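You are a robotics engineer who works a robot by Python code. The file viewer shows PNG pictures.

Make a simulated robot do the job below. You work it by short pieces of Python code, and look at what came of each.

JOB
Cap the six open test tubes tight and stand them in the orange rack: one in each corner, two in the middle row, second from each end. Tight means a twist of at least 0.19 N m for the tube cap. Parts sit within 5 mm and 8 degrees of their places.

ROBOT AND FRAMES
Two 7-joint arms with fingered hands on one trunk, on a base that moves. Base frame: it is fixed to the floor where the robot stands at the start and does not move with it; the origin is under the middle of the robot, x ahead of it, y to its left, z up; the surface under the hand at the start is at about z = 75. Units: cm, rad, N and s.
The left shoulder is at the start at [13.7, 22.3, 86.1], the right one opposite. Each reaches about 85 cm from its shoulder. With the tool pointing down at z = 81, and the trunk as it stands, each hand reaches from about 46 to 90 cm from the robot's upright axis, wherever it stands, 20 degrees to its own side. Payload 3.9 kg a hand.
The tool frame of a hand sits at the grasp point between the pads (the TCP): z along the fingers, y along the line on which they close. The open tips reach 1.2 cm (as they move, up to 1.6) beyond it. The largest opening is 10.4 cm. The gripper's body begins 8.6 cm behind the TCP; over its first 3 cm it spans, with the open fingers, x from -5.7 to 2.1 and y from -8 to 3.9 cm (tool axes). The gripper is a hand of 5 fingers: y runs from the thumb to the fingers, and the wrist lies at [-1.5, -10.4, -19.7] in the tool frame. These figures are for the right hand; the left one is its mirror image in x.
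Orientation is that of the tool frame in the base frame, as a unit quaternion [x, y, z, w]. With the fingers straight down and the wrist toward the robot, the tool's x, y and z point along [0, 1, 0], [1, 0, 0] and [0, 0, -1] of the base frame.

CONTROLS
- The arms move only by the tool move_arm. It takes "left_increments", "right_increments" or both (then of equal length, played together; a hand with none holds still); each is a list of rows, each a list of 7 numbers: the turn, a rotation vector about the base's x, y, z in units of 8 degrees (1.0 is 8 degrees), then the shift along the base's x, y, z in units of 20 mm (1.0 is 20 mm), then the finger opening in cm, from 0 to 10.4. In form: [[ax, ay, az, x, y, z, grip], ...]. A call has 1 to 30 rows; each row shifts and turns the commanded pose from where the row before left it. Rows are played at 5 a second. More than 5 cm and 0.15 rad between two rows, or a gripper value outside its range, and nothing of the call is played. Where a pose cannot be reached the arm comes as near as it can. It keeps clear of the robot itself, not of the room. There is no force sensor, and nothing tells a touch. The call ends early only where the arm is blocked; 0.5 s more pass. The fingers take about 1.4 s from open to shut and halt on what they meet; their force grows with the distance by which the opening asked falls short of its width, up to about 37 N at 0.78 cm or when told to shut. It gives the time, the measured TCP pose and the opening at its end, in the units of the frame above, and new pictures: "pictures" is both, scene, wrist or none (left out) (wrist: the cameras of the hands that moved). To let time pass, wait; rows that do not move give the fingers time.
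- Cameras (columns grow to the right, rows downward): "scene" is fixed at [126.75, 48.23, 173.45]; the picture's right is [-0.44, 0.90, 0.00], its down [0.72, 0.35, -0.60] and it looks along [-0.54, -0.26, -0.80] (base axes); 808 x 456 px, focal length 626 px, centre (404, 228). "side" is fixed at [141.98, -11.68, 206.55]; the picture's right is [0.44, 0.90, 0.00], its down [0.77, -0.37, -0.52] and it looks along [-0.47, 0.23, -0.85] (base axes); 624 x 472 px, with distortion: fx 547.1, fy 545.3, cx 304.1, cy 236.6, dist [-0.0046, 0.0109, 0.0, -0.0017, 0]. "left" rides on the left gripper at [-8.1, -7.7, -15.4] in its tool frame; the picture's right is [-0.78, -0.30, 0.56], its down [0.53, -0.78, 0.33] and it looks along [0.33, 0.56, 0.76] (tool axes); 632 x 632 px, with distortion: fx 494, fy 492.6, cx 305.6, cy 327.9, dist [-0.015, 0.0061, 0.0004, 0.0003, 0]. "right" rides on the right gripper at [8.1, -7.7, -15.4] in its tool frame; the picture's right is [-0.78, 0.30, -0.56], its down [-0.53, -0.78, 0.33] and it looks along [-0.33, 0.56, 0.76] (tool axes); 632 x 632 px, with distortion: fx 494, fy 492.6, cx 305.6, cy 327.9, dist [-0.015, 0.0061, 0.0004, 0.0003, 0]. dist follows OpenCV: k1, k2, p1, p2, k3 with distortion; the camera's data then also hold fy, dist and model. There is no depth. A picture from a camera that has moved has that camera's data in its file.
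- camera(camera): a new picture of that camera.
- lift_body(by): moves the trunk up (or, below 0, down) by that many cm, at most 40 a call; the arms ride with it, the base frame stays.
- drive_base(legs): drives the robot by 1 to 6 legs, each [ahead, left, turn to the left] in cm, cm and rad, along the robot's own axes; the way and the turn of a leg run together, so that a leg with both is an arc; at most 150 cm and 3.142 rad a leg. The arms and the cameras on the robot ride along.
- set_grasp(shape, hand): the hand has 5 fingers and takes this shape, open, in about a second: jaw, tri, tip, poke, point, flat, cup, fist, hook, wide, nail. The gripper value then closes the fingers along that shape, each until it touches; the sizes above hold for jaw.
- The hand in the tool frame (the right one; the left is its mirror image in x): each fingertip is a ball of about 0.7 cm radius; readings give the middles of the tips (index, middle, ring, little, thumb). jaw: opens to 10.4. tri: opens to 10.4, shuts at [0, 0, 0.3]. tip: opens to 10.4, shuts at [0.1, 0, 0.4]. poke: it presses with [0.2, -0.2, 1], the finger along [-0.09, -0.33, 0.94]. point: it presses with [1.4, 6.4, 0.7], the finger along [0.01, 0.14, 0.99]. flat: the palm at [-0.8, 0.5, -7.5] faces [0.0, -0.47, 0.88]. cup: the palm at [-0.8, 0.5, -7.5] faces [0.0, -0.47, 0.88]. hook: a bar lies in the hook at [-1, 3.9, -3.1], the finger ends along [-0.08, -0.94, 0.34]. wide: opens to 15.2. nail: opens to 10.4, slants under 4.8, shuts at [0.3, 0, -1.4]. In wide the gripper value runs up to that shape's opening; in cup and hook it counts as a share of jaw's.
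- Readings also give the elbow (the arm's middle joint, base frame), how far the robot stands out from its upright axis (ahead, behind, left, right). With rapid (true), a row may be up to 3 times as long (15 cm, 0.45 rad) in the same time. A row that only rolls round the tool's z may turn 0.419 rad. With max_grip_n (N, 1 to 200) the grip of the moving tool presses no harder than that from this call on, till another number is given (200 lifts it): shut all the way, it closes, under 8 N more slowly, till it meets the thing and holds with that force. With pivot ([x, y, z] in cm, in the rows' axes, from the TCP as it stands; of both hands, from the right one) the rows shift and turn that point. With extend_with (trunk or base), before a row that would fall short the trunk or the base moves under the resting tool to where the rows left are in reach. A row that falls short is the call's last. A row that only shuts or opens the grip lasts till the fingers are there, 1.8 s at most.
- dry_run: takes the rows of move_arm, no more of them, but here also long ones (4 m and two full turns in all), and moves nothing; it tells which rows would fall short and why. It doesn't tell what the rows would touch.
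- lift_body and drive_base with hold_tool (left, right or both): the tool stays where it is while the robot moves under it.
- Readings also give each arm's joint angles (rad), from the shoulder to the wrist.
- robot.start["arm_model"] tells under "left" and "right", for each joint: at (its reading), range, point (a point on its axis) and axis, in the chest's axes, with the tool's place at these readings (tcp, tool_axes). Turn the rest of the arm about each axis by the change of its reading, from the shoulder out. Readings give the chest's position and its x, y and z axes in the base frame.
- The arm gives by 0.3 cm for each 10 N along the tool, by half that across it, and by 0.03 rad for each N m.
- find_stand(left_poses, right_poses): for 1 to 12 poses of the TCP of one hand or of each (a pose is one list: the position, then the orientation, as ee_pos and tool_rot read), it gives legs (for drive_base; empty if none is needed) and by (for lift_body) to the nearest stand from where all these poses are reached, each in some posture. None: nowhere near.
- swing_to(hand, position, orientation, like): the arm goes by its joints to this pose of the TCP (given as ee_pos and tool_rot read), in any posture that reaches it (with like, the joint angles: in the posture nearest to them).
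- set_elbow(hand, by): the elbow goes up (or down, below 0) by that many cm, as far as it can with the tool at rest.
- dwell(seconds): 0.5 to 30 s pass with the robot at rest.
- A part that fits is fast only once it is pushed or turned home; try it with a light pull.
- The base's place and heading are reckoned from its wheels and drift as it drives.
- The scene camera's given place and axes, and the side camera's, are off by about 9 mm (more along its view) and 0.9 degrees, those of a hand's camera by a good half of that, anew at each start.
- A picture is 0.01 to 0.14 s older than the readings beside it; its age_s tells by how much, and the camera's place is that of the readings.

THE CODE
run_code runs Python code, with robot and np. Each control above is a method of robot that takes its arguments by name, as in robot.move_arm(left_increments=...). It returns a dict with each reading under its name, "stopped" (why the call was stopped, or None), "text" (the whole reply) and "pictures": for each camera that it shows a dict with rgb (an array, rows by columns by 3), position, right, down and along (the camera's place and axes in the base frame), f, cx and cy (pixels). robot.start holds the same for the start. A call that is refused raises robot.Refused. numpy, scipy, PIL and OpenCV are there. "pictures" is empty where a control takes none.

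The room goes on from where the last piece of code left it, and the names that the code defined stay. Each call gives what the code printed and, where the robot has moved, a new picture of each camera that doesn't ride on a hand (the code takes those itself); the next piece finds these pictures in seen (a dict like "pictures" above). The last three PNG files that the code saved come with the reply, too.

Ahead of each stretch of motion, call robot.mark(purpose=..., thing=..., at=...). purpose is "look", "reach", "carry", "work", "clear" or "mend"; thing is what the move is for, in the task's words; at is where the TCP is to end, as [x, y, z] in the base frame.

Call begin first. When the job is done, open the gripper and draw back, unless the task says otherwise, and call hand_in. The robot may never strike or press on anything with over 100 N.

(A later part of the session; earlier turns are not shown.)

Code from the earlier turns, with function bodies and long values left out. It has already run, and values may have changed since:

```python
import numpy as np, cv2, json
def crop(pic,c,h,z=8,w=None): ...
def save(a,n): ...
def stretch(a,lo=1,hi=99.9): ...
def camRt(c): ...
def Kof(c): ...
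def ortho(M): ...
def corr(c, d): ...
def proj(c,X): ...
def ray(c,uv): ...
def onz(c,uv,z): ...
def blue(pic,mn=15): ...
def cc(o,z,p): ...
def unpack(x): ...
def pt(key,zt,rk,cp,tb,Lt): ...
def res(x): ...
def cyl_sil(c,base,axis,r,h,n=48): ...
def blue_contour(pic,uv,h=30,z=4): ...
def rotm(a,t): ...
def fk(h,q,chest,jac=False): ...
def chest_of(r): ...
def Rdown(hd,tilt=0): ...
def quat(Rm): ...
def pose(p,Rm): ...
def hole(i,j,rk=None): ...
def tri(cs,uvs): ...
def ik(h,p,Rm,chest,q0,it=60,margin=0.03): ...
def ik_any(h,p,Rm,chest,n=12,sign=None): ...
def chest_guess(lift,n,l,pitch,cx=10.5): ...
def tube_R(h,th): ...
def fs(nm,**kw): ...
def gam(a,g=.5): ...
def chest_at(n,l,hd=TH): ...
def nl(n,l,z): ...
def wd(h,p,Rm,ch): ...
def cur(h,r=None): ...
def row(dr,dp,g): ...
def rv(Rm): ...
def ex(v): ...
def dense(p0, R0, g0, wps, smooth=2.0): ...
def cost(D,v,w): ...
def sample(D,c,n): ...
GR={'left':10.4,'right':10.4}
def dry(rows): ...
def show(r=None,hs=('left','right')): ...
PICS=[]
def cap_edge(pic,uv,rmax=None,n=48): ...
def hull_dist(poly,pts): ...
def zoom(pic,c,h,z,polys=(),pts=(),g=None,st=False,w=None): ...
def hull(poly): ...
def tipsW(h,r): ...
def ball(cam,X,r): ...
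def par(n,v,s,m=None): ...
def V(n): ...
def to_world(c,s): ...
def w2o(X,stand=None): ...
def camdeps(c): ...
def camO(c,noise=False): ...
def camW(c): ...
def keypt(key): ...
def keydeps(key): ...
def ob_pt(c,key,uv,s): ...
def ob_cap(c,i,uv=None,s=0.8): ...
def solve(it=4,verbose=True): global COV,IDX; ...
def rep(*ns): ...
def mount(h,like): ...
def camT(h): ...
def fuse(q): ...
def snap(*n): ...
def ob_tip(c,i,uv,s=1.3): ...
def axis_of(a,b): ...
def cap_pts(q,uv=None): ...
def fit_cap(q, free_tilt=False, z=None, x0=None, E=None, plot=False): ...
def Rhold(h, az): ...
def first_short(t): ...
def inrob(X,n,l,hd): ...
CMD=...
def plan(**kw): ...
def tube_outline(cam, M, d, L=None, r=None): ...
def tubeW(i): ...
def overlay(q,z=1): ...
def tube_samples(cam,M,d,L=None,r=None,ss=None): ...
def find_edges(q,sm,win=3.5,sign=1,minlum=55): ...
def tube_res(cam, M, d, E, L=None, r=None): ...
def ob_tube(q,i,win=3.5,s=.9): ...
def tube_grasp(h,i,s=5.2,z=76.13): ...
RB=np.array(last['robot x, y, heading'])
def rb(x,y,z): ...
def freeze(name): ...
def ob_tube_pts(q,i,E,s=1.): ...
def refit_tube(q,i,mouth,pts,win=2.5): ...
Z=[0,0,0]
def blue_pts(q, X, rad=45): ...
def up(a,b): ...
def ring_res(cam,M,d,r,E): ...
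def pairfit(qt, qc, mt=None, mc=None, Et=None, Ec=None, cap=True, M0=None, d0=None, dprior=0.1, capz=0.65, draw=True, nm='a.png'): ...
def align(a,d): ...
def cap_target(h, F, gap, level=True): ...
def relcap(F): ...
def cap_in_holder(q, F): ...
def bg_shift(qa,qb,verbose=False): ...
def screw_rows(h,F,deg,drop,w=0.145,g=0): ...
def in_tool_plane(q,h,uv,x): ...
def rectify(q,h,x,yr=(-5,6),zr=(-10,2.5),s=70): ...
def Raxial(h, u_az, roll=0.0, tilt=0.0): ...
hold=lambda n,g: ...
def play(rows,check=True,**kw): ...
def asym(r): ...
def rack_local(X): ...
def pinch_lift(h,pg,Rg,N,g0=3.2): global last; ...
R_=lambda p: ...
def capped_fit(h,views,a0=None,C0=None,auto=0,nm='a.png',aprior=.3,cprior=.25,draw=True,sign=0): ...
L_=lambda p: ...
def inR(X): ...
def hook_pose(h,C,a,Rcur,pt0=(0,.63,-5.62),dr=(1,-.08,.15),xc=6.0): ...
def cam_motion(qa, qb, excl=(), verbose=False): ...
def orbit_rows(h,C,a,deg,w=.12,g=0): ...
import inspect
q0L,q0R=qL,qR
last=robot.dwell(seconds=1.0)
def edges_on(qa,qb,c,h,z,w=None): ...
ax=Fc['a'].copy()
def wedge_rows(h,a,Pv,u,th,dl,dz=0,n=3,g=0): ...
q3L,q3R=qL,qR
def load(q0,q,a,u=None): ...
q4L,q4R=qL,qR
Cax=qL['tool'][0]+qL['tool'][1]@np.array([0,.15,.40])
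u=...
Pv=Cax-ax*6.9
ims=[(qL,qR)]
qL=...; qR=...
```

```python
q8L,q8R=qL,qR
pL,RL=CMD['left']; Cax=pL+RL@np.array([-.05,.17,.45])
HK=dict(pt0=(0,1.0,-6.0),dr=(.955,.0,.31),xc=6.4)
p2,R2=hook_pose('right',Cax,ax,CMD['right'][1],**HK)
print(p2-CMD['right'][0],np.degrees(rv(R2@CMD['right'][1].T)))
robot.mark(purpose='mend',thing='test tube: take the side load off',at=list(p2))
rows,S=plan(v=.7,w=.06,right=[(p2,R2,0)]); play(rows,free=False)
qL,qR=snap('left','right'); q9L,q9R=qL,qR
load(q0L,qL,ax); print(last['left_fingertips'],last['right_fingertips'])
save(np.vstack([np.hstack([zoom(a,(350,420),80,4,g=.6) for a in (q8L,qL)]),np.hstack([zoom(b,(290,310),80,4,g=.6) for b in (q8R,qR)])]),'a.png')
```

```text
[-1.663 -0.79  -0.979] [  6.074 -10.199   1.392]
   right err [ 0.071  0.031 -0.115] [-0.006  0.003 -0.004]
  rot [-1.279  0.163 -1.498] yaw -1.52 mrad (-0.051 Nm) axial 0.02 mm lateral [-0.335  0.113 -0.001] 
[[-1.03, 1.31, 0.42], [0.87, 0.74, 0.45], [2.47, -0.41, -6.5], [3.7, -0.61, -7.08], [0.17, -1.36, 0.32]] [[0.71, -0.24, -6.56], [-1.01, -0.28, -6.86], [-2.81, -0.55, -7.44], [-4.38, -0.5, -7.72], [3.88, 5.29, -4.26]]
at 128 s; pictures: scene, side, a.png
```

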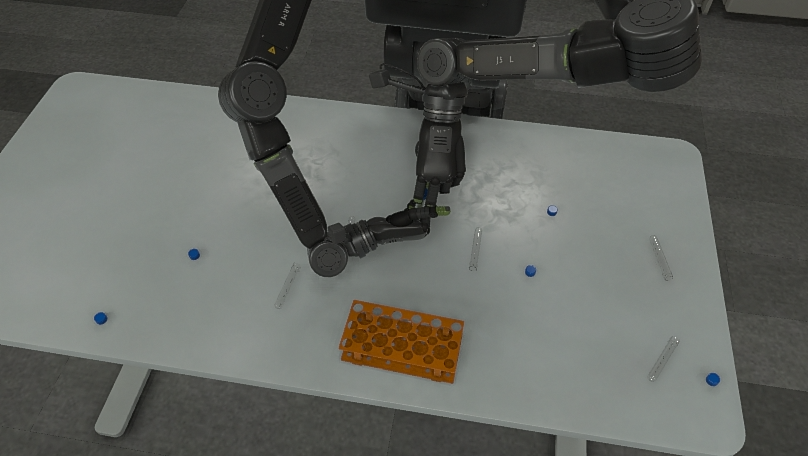

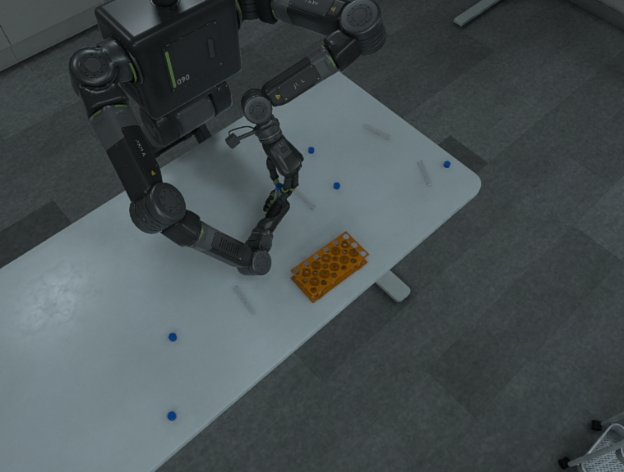

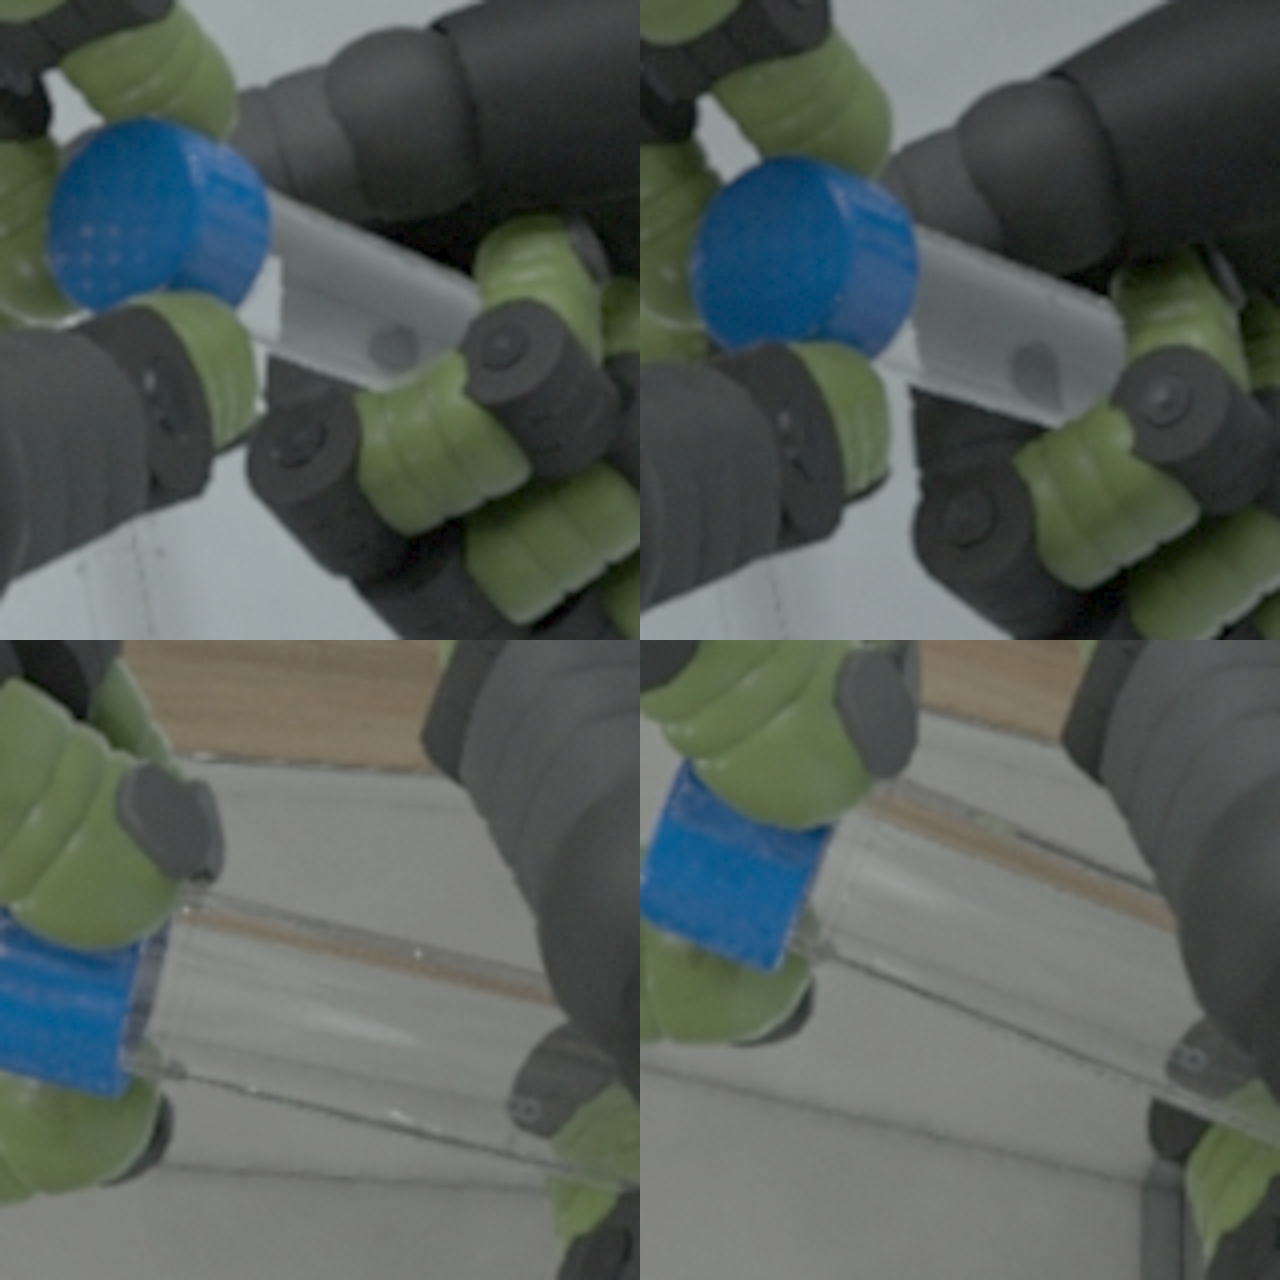

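```python
def chest(s): return np.array(s['chest position']),np.array(s['chest axes']).T
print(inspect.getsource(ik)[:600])
Ls=[q for q in PICS[79:] if q['name']=='left']
seenT=set(); D=[]
for q in Ls:
    s=q['state']
    if s['time'] in seenT: continue
    seenT.add(s['time']); b=cam_motion(q9L,q); D.append((s['time'],b,q))
    ch=chest(q9L['state']); p1,R1,_=fk('left',s['left_joint angles'],ch); p0,R0,_=fk('left',q9L['state']['left_joint angles'],ch)
    print('%.1f'%s['time'],'rot',np.round(b[:3],1),'tr',np.round(b[3:],2),'| fk rot',np.round(rv(R1@R0.T)*1e3,0),'tr',np.round((p1-p0)*10,1),'dq',np.round((np.array(s['left_joint angles'])-q9L['state']['left_joint angles'])*1e3).astype(int))
```

```text
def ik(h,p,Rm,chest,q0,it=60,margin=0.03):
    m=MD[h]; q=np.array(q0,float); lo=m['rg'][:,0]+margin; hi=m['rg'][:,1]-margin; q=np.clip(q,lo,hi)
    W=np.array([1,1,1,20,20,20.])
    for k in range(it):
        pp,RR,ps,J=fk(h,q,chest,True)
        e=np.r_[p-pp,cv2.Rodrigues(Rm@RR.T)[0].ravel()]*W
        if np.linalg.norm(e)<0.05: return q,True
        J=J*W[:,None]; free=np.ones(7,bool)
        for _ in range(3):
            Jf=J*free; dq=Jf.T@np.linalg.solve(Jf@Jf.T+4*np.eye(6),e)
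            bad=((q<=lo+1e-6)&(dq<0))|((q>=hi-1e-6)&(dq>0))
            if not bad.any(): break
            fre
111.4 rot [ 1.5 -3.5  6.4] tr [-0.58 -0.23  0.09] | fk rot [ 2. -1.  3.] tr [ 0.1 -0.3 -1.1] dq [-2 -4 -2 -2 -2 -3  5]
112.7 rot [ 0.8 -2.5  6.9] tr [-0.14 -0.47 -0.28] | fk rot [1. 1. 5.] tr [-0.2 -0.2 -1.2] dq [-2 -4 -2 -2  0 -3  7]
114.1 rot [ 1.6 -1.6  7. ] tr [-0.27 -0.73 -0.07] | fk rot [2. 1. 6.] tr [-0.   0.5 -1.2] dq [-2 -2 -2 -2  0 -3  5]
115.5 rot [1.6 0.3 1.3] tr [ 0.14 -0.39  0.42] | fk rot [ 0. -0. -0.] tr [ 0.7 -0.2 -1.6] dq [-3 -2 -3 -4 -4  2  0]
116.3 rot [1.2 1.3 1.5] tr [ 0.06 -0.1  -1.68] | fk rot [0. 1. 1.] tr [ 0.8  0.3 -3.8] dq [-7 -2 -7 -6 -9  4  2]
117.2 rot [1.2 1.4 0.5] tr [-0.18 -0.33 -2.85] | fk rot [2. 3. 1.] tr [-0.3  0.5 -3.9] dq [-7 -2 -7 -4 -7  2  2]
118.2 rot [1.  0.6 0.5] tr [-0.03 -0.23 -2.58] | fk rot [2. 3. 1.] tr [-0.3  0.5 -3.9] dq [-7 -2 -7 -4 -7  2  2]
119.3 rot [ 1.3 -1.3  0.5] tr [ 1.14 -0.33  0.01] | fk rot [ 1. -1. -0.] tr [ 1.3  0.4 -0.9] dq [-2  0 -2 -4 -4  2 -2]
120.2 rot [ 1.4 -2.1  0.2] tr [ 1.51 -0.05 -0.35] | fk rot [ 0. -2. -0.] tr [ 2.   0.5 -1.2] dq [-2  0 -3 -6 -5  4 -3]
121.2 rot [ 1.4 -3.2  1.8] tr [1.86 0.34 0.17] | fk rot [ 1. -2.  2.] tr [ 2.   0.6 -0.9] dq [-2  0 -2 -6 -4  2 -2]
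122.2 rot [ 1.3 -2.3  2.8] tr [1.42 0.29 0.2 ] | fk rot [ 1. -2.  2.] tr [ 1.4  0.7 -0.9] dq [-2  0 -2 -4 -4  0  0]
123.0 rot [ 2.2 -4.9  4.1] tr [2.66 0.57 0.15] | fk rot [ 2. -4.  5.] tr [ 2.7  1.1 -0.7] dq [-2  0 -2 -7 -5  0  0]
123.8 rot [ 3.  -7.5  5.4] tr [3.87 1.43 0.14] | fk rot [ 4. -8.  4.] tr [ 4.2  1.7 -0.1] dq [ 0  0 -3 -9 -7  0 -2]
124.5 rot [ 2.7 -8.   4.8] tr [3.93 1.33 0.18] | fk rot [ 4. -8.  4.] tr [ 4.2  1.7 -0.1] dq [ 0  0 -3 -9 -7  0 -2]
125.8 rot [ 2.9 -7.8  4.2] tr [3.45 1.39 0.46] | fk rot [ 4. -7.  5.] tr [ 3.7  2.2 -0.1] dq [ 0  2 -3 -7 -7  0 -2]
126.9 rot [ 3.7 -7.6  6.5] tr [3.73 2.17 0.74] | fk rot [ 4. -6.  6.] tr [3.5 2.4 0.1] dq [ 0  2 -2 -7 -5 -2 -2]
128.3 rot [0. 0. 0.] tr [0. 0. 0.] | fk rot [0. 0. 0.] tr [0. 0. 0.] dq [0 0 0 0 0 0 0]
at 128 s; pictures: none, as the robot has not moved
```

```python
robot.mark(purpose='mend',thing='tube cap: pinch it squarely again',at=list(CMD['left'][0]))
play({'left':[row(Z,Z,2.6)]},free=False)
qL,qR=snap('left','right'); q10L,q10R=qL,qR
load(q9L,qL,ax); print(last['left_fingertips'],last['right_fingertips'])
Fc=capped_fit('left',[(qL,None),(qR,None)],a0=qL['tool'][1].T@-ax,C0=(-0.1,0.1,0.5),auto=2,aprior=.05)
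pR,RR=qR['tool']; print('axis in right',RR.T@Fc['a'],'cap',RR.T@(Fc['C']-pR),'bottom',RR.T@(Fc['B']-pR))
```

```text
left err [-0.013 -0.09  -0.091] [ 0.002 -0.003 -0.003]
  rot [ 0.812 -0.94  -0.953] yaw -1.05 mrad (-0.035 Nm) axial -0.45 mm lateral [-0.315 -0.354  0.077] 
[[-0.85, 2.03, 0.38], [0.9, 1.98, 0.36], [2.53, -0.65, -5.52], [3.66, -0.81, -6.22], [-0.09, -2.05, 0.25]] [[0.84, -0.16, -6.51], [-0.9, -0.34, -6.9], [-2.69, -0.54, -7.47], [-4.43, -0.51, -7.75], [3.88, 5.29, -4.26]]
cap in hand [-0.122  0.037  0.376] axis in hand [-0.054 -0.002  0.999] sd [0.045 0.044 0.086 0.014 0.011] 
  C [63.872 21.378 92.713] a [0.023 0.142 0.99 ] (8.3 deg off vertical) bottom [63.657 20.042 83.411] off [ 0.087  0.094  0.042  0.241 -0.13 ] cost 7.3/138
axis in right [ 0.94  -0.03   0.339] cap [ 6.154  0.752 -3.909] bottom [-2.684  1.032 -7.096]
at 130 s; pictures: scene, side, a.png
```

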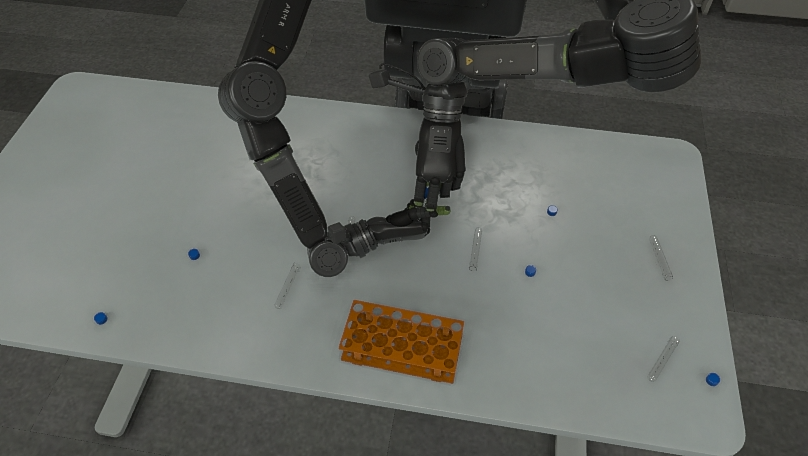

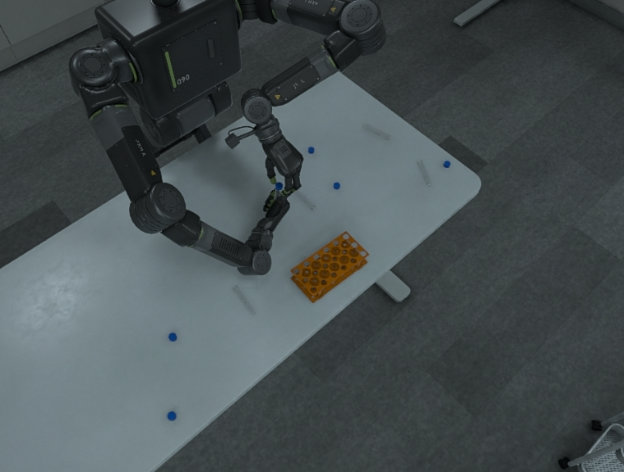

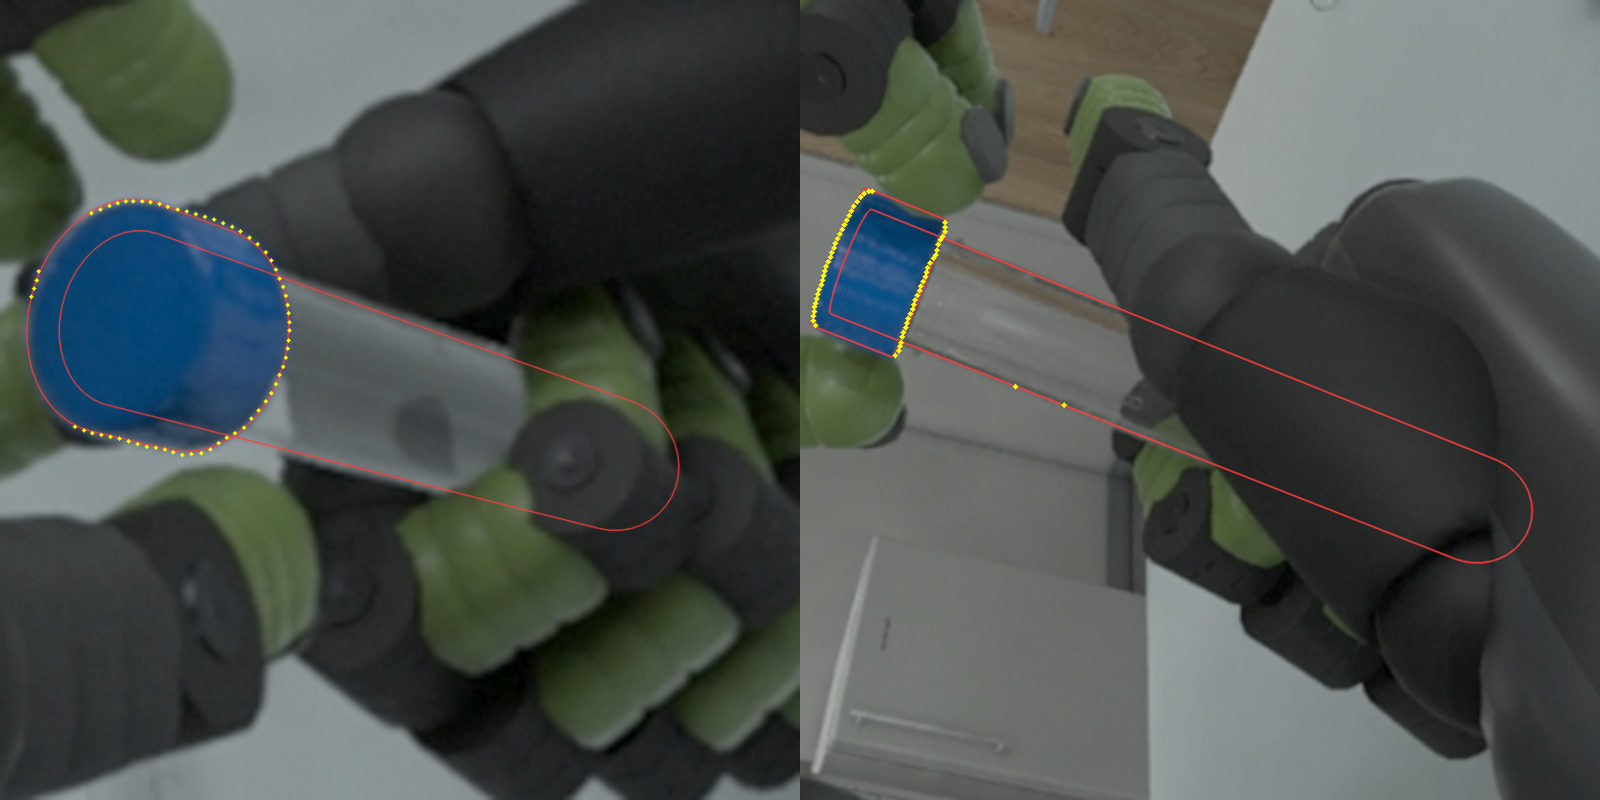

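```python
ax=Fc['a'].copy(); pL,RL=CMD['left']
R2=align(-RL[:,2],ax)@RL; p2=pL+(Fc['C']-qL['tool'][0])-R2@np.array([0,.03,.30])
print(p2-pL,np.degrees(rv(R2@RL.T)))
robot.mark(purpose='mend',thing='tube cap: pinch it squarely again',at=list(p2))
rows,S=plan(v=.7,w=.06,left=[(p2,R2,2.6)]); play(rows,free=False)
qzL,qzR=snap('left','right')
play({'left':[row(Z,Z,0)]},free=False,max_grip_n=5); last=robot.dwell(seconds=.6)
qL,qR=snap('left','right'); q11L,q11R=qL,qR
load(qzL,qL,ax); print(last['left_fingertips'],last['left_grip_width'])
ims=[(qL,qR)]
robot.mark(purpose='work',thing='tube cap: light pull to check the grip',at=list(p2))
for k in range(2):
    play({'right':[row(Z,-ax*.2,0)]*2},free=False)
    qL,qR=snap('left','right'); ims.append((qL,qR)); load(qzL,qL,ax); print(last['left_fingertips'])
    if k==0: q12L,q12R=qL,qR
save(np.hstack([edges_on(q11L,q12L,(335,410),60,8),edges_on(q11R,q12R,(280,295),60,8)]),'a.png')
save(np.hstack([edges_on(q11L,qL,(335,410),60,8),edges_on(q11R,qR,(280,295),60,8)]),'b.png')
```

```text
[ 0.046 -0.101 -0.069] [-2.756 -1.2    0.236]
   left err [-0.009 -0.099  0.039] [-0.002  0.004  0.001]
   left err [-0.009 -0.109  0.019] [-0.     0.003  0.001]
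  rot [1.156 0.537 0.194] yaw 0.29 mrad (0.010 Nm) axial -0.24 mm lateral [ 0.053 -0.197  0.027] 
[[-0.92, 1.23, 0.45], [0.79, 1.36, 0.44], [2.49, -0.55, -6.24], [3.71, -0.7, -6.81], [0.02, -1.56, 0.32]] 1.11
   right err [-0.049  0.068  0.001] [-0.    -0.005  0.003]
  rot [ 1.541  1.47  -0.082] yaw 0.16 mrad (0.005 Nm) axial -1.88 mm lateral [-0.197 -0.311  0.049] 
[[-0.92, 1.23, 0.45], [0.79, 1.36, 0.44], [2.49, -0.48, -6.36], [3.73, -0.6, -6.96], [0.02, -1.56, 0.32]]
   right err [-0.02   0.064  0.337] [ 0.001 -0.008  0.002]
  rot [ 1.363  1.531 -0.309] yaw -0.06 mrad (-0.002 Nm) axial -2.52 mm lateral [-0.292 -0.157  0.029] 
[[-0.92, 1.23, 0.45], [0.79, 1.36, 0.44], [2.49, -0.48, -6.36], [3.73, -0.6, -6.96], [0.02, -1.56, 0.32]]
at 135 s; pictures: scene, side, a.png, b.png
```

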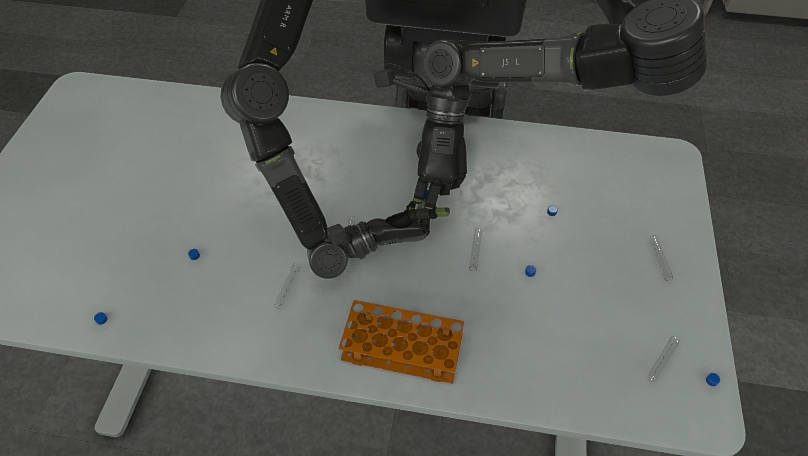

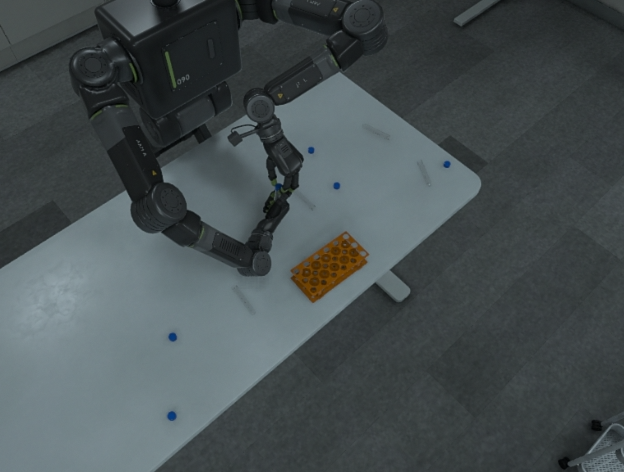

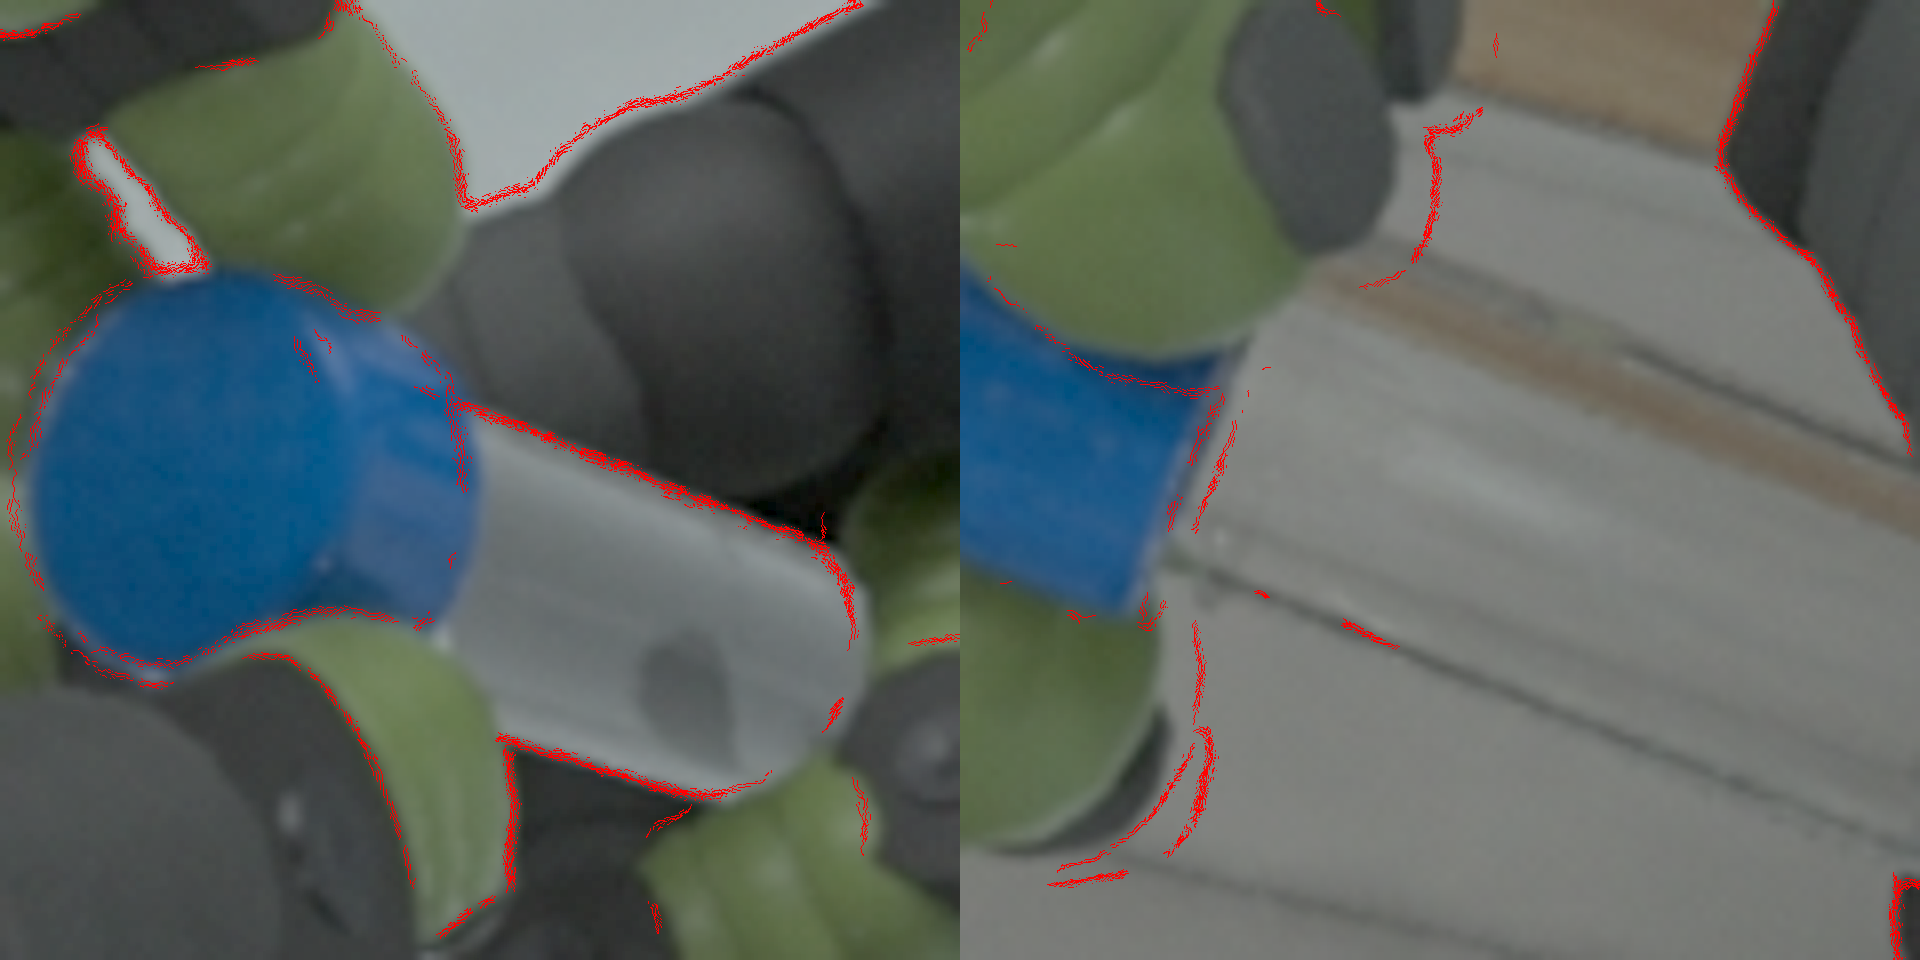

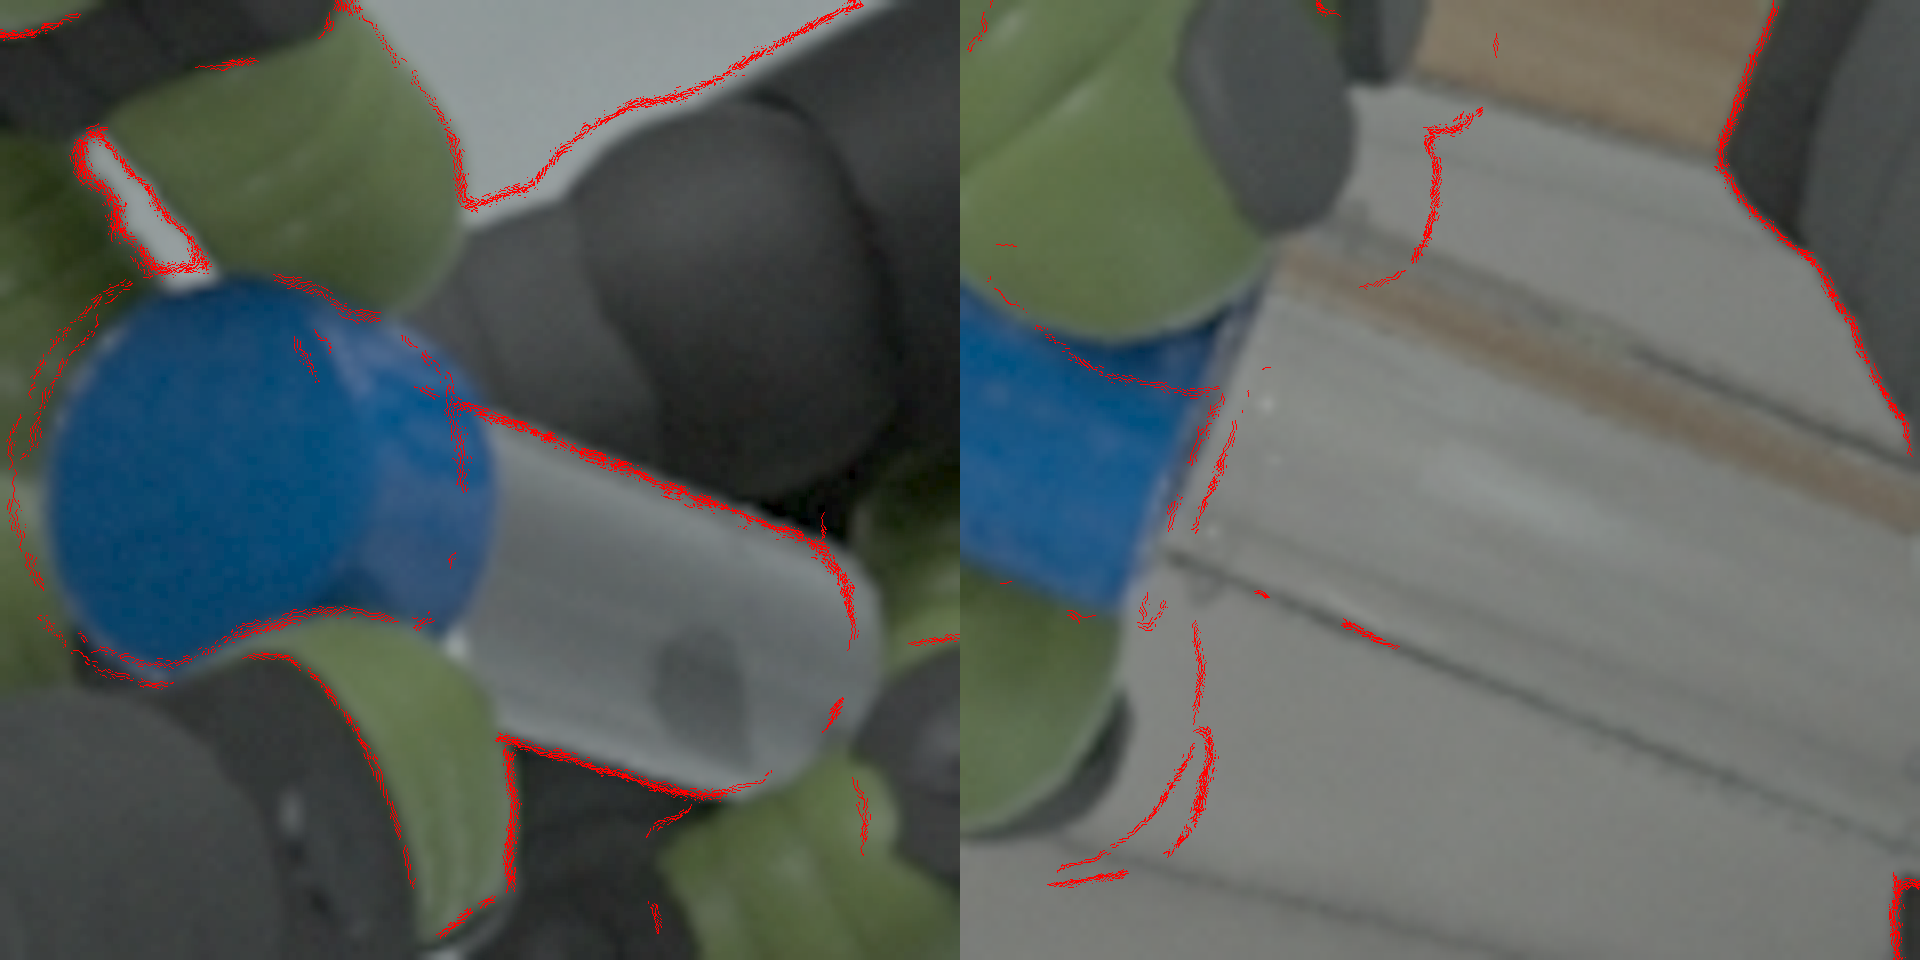

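```python
robot.mark(purpose='clear',thing='test tube: let go with the hook',at=list(CMD['right'][0]))
play({'right':[row(Z,ax*.33,0)]*2},free=False)
play({'left':[row(Z,Z,0)]*3},free=False,max_grip_n=15)
qL,qR=snap('left','right'); q13L=qL
load(qzL,qL,ax); print(last['left_fingertips'])
play({'right':[row(Z,Z,4.5)]},free=False)
qL,qR=snap('left','right'); load(qzL,qL,ax); print(last['left_fingertips'],last['right_fingertips'])
Fc=capped_fit('left',[(qL,None),(qR,None)],a0=qL['tool'][1].T@-ax,C0=(0,0.1,0.5),auto=2,aprior=.08)
pR,RR=qR['tool']; print('axis in right',RR.T@Fc['a'],'cap',RR.T@(Fc['C']-pR),'bottom',RR.T@(Fc['B']-pR))
```

```text
right err [-0.025 -0.269 -0.016] [-0.004 -0.001  0.001]
   left err [-0.019 -0.159 -0.021] [-0.     0.003  0.001]
  rot [ 0.717  0.566 -0.103] yaw -0.00 mrad (-0.000 Nm) axial -0.71 mm lateral [-0.242 -0.683  0.104] 
[[-1.02, 1.08, 0.38], [0.94, 1.11, 0.29], [2.54, -0.43, -6.53], [3.7, -0.66, -6.99], [0.01, -1.45, 0.3]]
   right err [-0.015 -0.289 -0.026] [-0.004 -0.001  0.001]
  rot [1.05  1.083 0.158] yaw 0.33 mrad (0.011 Nm) axial -0.32 mm lateral [-0.222 -0.349  0.055] 
[[-0.97, 1.11, 0.61], [0.94, 1.11, 0.29], [2.54, -0.43, -6.53], [3.7, -0.66, -6.99], [0.01, -1.45, 0.3]] [[0.73, 0.92, -3.54], [-0.93, 1.05, -3.2], [-2.66, 0.57, -3.76], [-4.46, 0.3, -4.82], [5.31, 4.73, -4.08]]
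cap in hand [0.01  0.095 0.38 ] axis in hand [ 0.029 -0.001  1.   ] sd [0.046 0.047 0.088 0.022 0.024] 
  C [63.936 21.321 92.636] a [0.041 0.116 0.992] (7.0 deg off vertical) bottom [63.555 20.233 83.307] off [ 0.041  0.057 -0.005 -0.267 -0.021] cost 4.3/70
axis in right [ 0.946 -0.055  0.321] cap [ 6.194  0.974 -3.947] bottom [-2.695  1.492 -6.96 ]
at 138 s; pictures: scene, side, a.png
```

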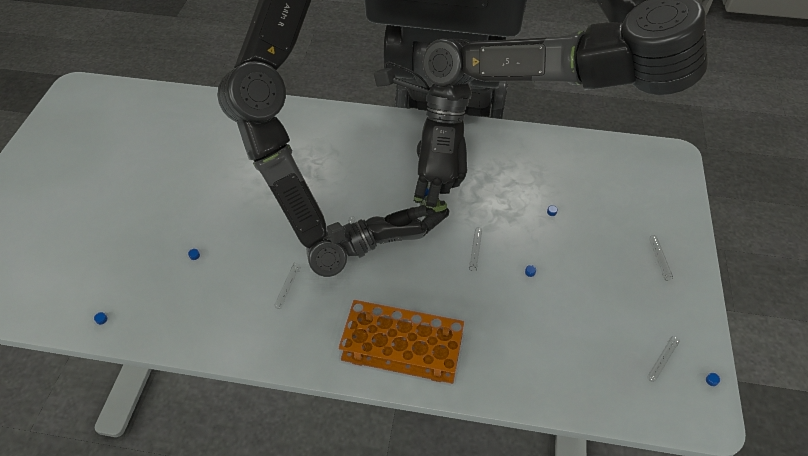

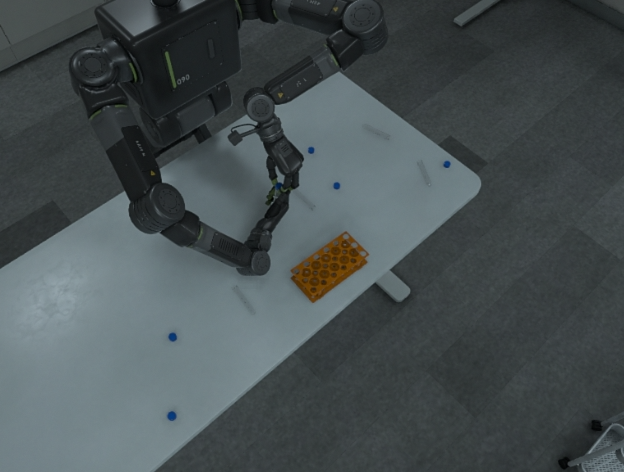

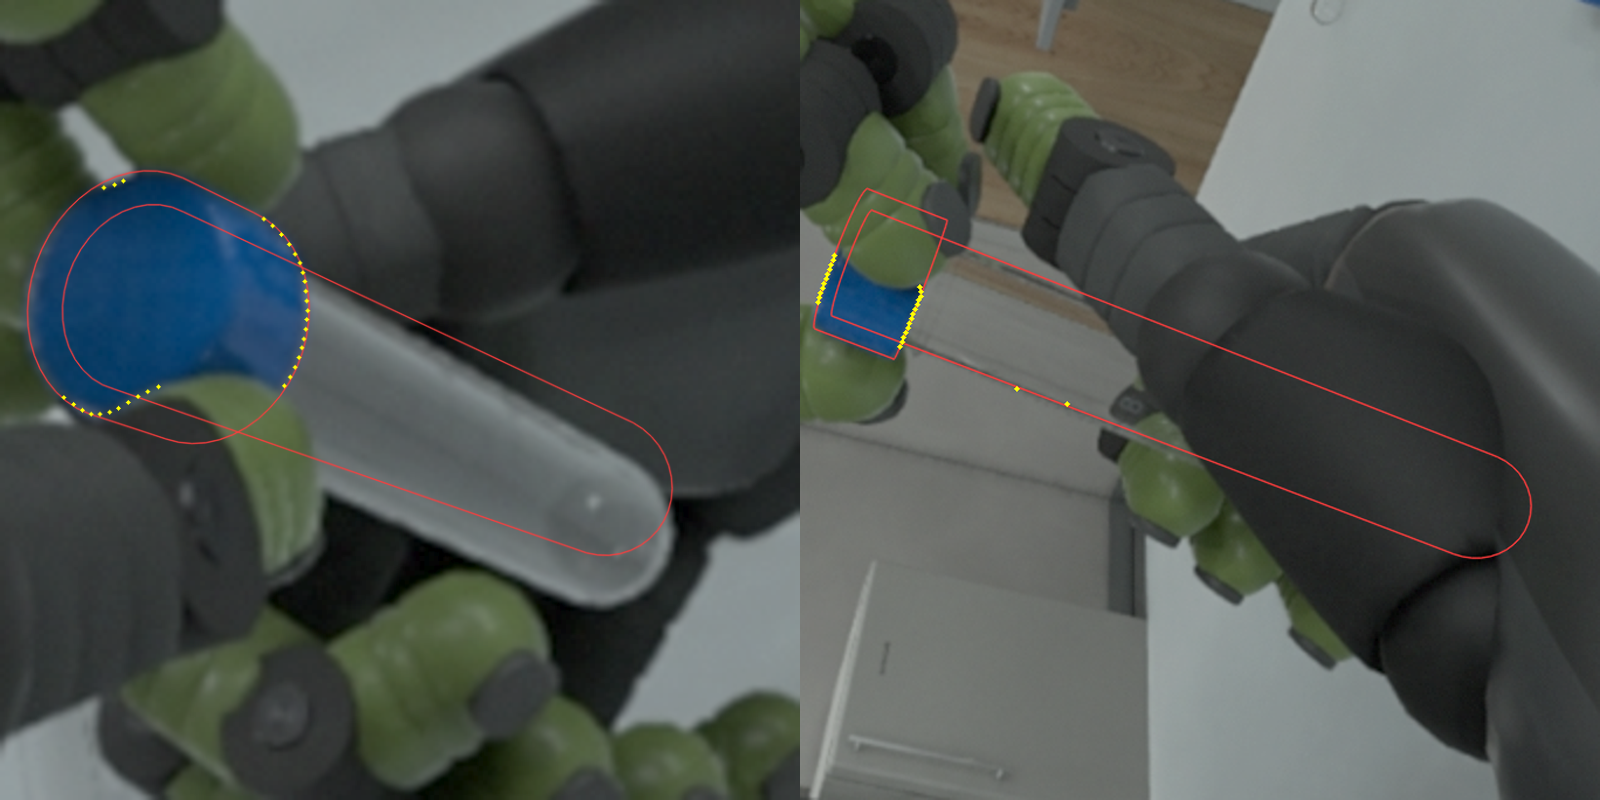

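```python
print(last['right_grip_width'])
pR,RR=CMD['right']; C=Fc['C']
play({'right':[row(Z,Z,10.4)]},free=False)
print(last['right_fingertips'],last['right_grip_width'])
assert last['right_fingertips'][0][1]>2.8 and last['right_fingertips'][2][1]>2.8
# left: tube upright, a little higher
pL,RL=CMD['left']
Rp=Rhold('right',RB[2]+np.radians(45)); print('pinch heading',np.degrees(np.arctan2(Rp[1,1],Rp[0,1])))
zz=RR[:,2]-ax*(RR[:,2]@ax); zz/=np.linalg.norm(zz)
p1=pR-zz*6.5-ax*.6
Pp=np.r_[C[:2],C[2]-3.6]
Rm_=ex(rv(Rp@RR.T)*.45)@RR
p2=Pp-Rm_[:,2]*3.6; p3=Pp-Rp[:,2]*3.8
rows,S=plan(v=2.2,w=.13,smooth=1.5,right=[(p1,RR,10.4),(p2,Rm_,10.4),(p3,Rp,10.4)])
for p,Rm,g in S['right']: print(np.round(Rm.T@(C-p),1),np.round(Rm.T@(Fc['B']-p),1))
print(dry(rows))
```

```text
1.71
   right err [-0.015 -0.279 -0.026] [-0.004 -0.001  0.001]
[[0.82, 3.28, -1.56], [-0.95, 3.69, -1.05], [-2.75, 3.13, -1.56], [-4.69, 2.06, -3.03], [4.87, 4.94, -4.14]] 3.99
pinch heading 6.782311114375238
[ 6.2  0.8 -4. ] [-2.7  1.3 -7. ]
[ 5.9  0.8 -3. ] [-3.   1.3 -6. ]
[ 5.4  0.8 -0.9] [-3.5  1.3 -3.9]
[4.9 0.8 1.1] [-4.   1.3 -1.9]
[4.4 0.8 2.6] [-4.6  1.3 -0.3]
[4.1 0.7 3. ] [-4.8  1.2  0.3]
[3.9 0.5 3.4] [-5.1  1.   0.9]
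[3.7 0.1 3.7] [-5.4  0.7  1.5]
[ 3.6 -0.3  4. ] [-5.6  0.2  2. ]
[ 3.5 -0.5  4.1] [-5.7 -0.2  2.2]
[ 3.6 -0.5  3.9] [-5.6 -0.2  2.2]
[ 3.6 -0.4  3.7] [-5.6 -0.2  2.2]
[ 3.6 -0.3  3.7] [-5.6 -0.3  2.3]
[ 3.6 -0.2  3.6] [-5.7 -0.3  2.4]
[ 3.6 -0.1  3.7] [-5.7 -0.4  2.6]
[ 3.6 -0.   3.8] [-5.7 -0.5  2.7]
[ 3.6 -0.   3.8] [-5.7 -0.5  2.8]
every row is in reach
at 139 s; pictures: scene, side
```

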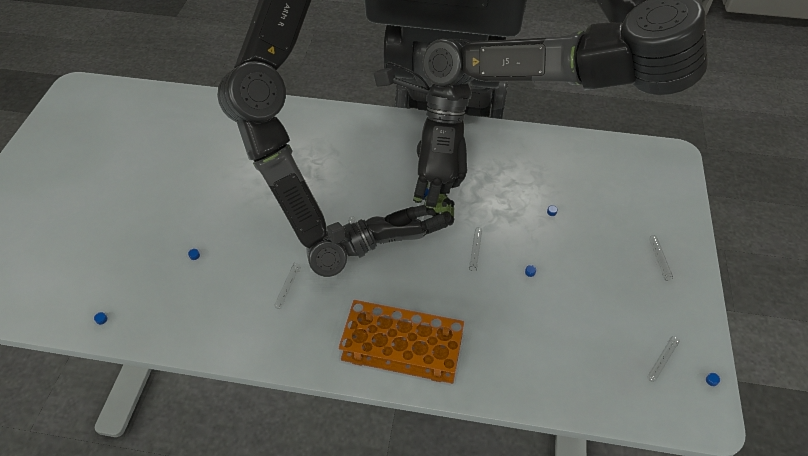

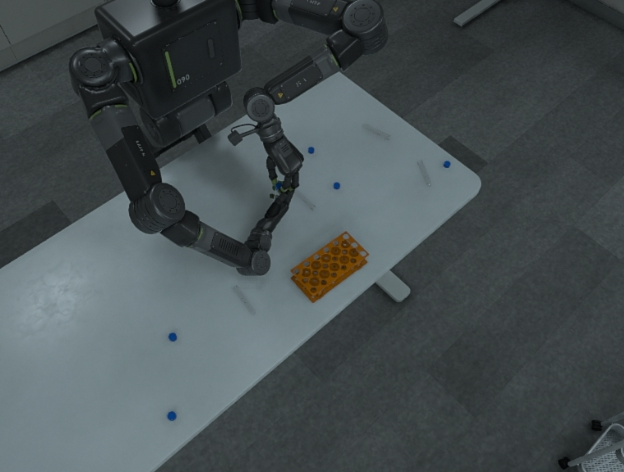

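```python
Pp=np.r_[C[:2],C[2]-5.0]
p1=pR-zz*6.5-ax*.3+RR[:,1]*.7
p2=Pp-Rm_[:,2]*4.0; p3=Pp-Rp[:,2]*4.4
rows,S=plan(v=2.2,w=.13,smooth=1.5,right=[(p1,RR,10.4),(p2,Rm_,10.4),(p3,Rp,10.4)])
robot.mark(purpose='reach',thing='test tube: hold it for tightening',at=list(p3))
play(rows)
last=robot.set_grasp(shape='tri',hand='right'); GR['right']=10.4
qL,qR=snap('left','right'); show()
Fc=capped_fit('left',[(qL,None),(qR,None)],a0=(.05,-.05,1),C0=(0,0.1,0.4),auto=3,aprior=.08)
pR,RR=qR['tool']; print('axis in right',RR.T@Fc['a'],'cap',RR.T@(Fc['C']-pR),'bottom',RR.T@(Fc['B']-pR))
```

```text
right err [-0.175 -0.092 -0.096] [-0.    -0.     0.002]
t 144.2 stopped None chest [27.21, 9.76, 121.15]
left [63.73 21.26 93.1 ] x [-0.408  0.905 -0.118] z [-0.028 -0.141 -0.99 ] hd 23.7 w 0.84 
   q [1.724, 0.339, -1.988, 2.211, 0.888, -1.398, 2.218] elb [53.12, 49.52, 124.72] 
   tips [[-0.86, 0.98, 0.47], [0.75, 1.05, 0.45], [2.54, -0.43, -6.53], [3.7, -0.66, -6.99], [-0.02, -1.53, 0.3]]
right [64.29 16.9  87.57] x [-0.003  0.001  1.   ] z [-0.119  0.993 -0.001] hd 6.8 w 9.6 
   q [0.344, 0.833, -1.302, 1.876, -1.798, -0.511, -2.285] elb [50.66, -30.71, 98.94] 
   tips [[0.81, 5.59, 0.32], [-0.88, 5.83, 0.37], [-2.56, -0.55, -4.94], [-3.61, -0.73, -5.67], [0.56, -5.58, 0.25]]
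cap in hand [-0.001  0.051  0.444] axis in hand [0.045 0.001 0.999] sd [0.051 0.05  0.097 0.004 0.004] 
  C [63.796 21.253 92.648] a [0.044 0.1   0.994] (6.3 deg off vertical) bottom [63.379 20.313 83.305] off [ 0.139  0.119  0.082 -0.241 -0.081] cost 15.2/119
axis in right [0.994 0.058 0.093] cap [5.03  0.028 4.432] bottom [-4.313 -0.52   3.557]
at 144 s; pictures: scene, side, a.png
```

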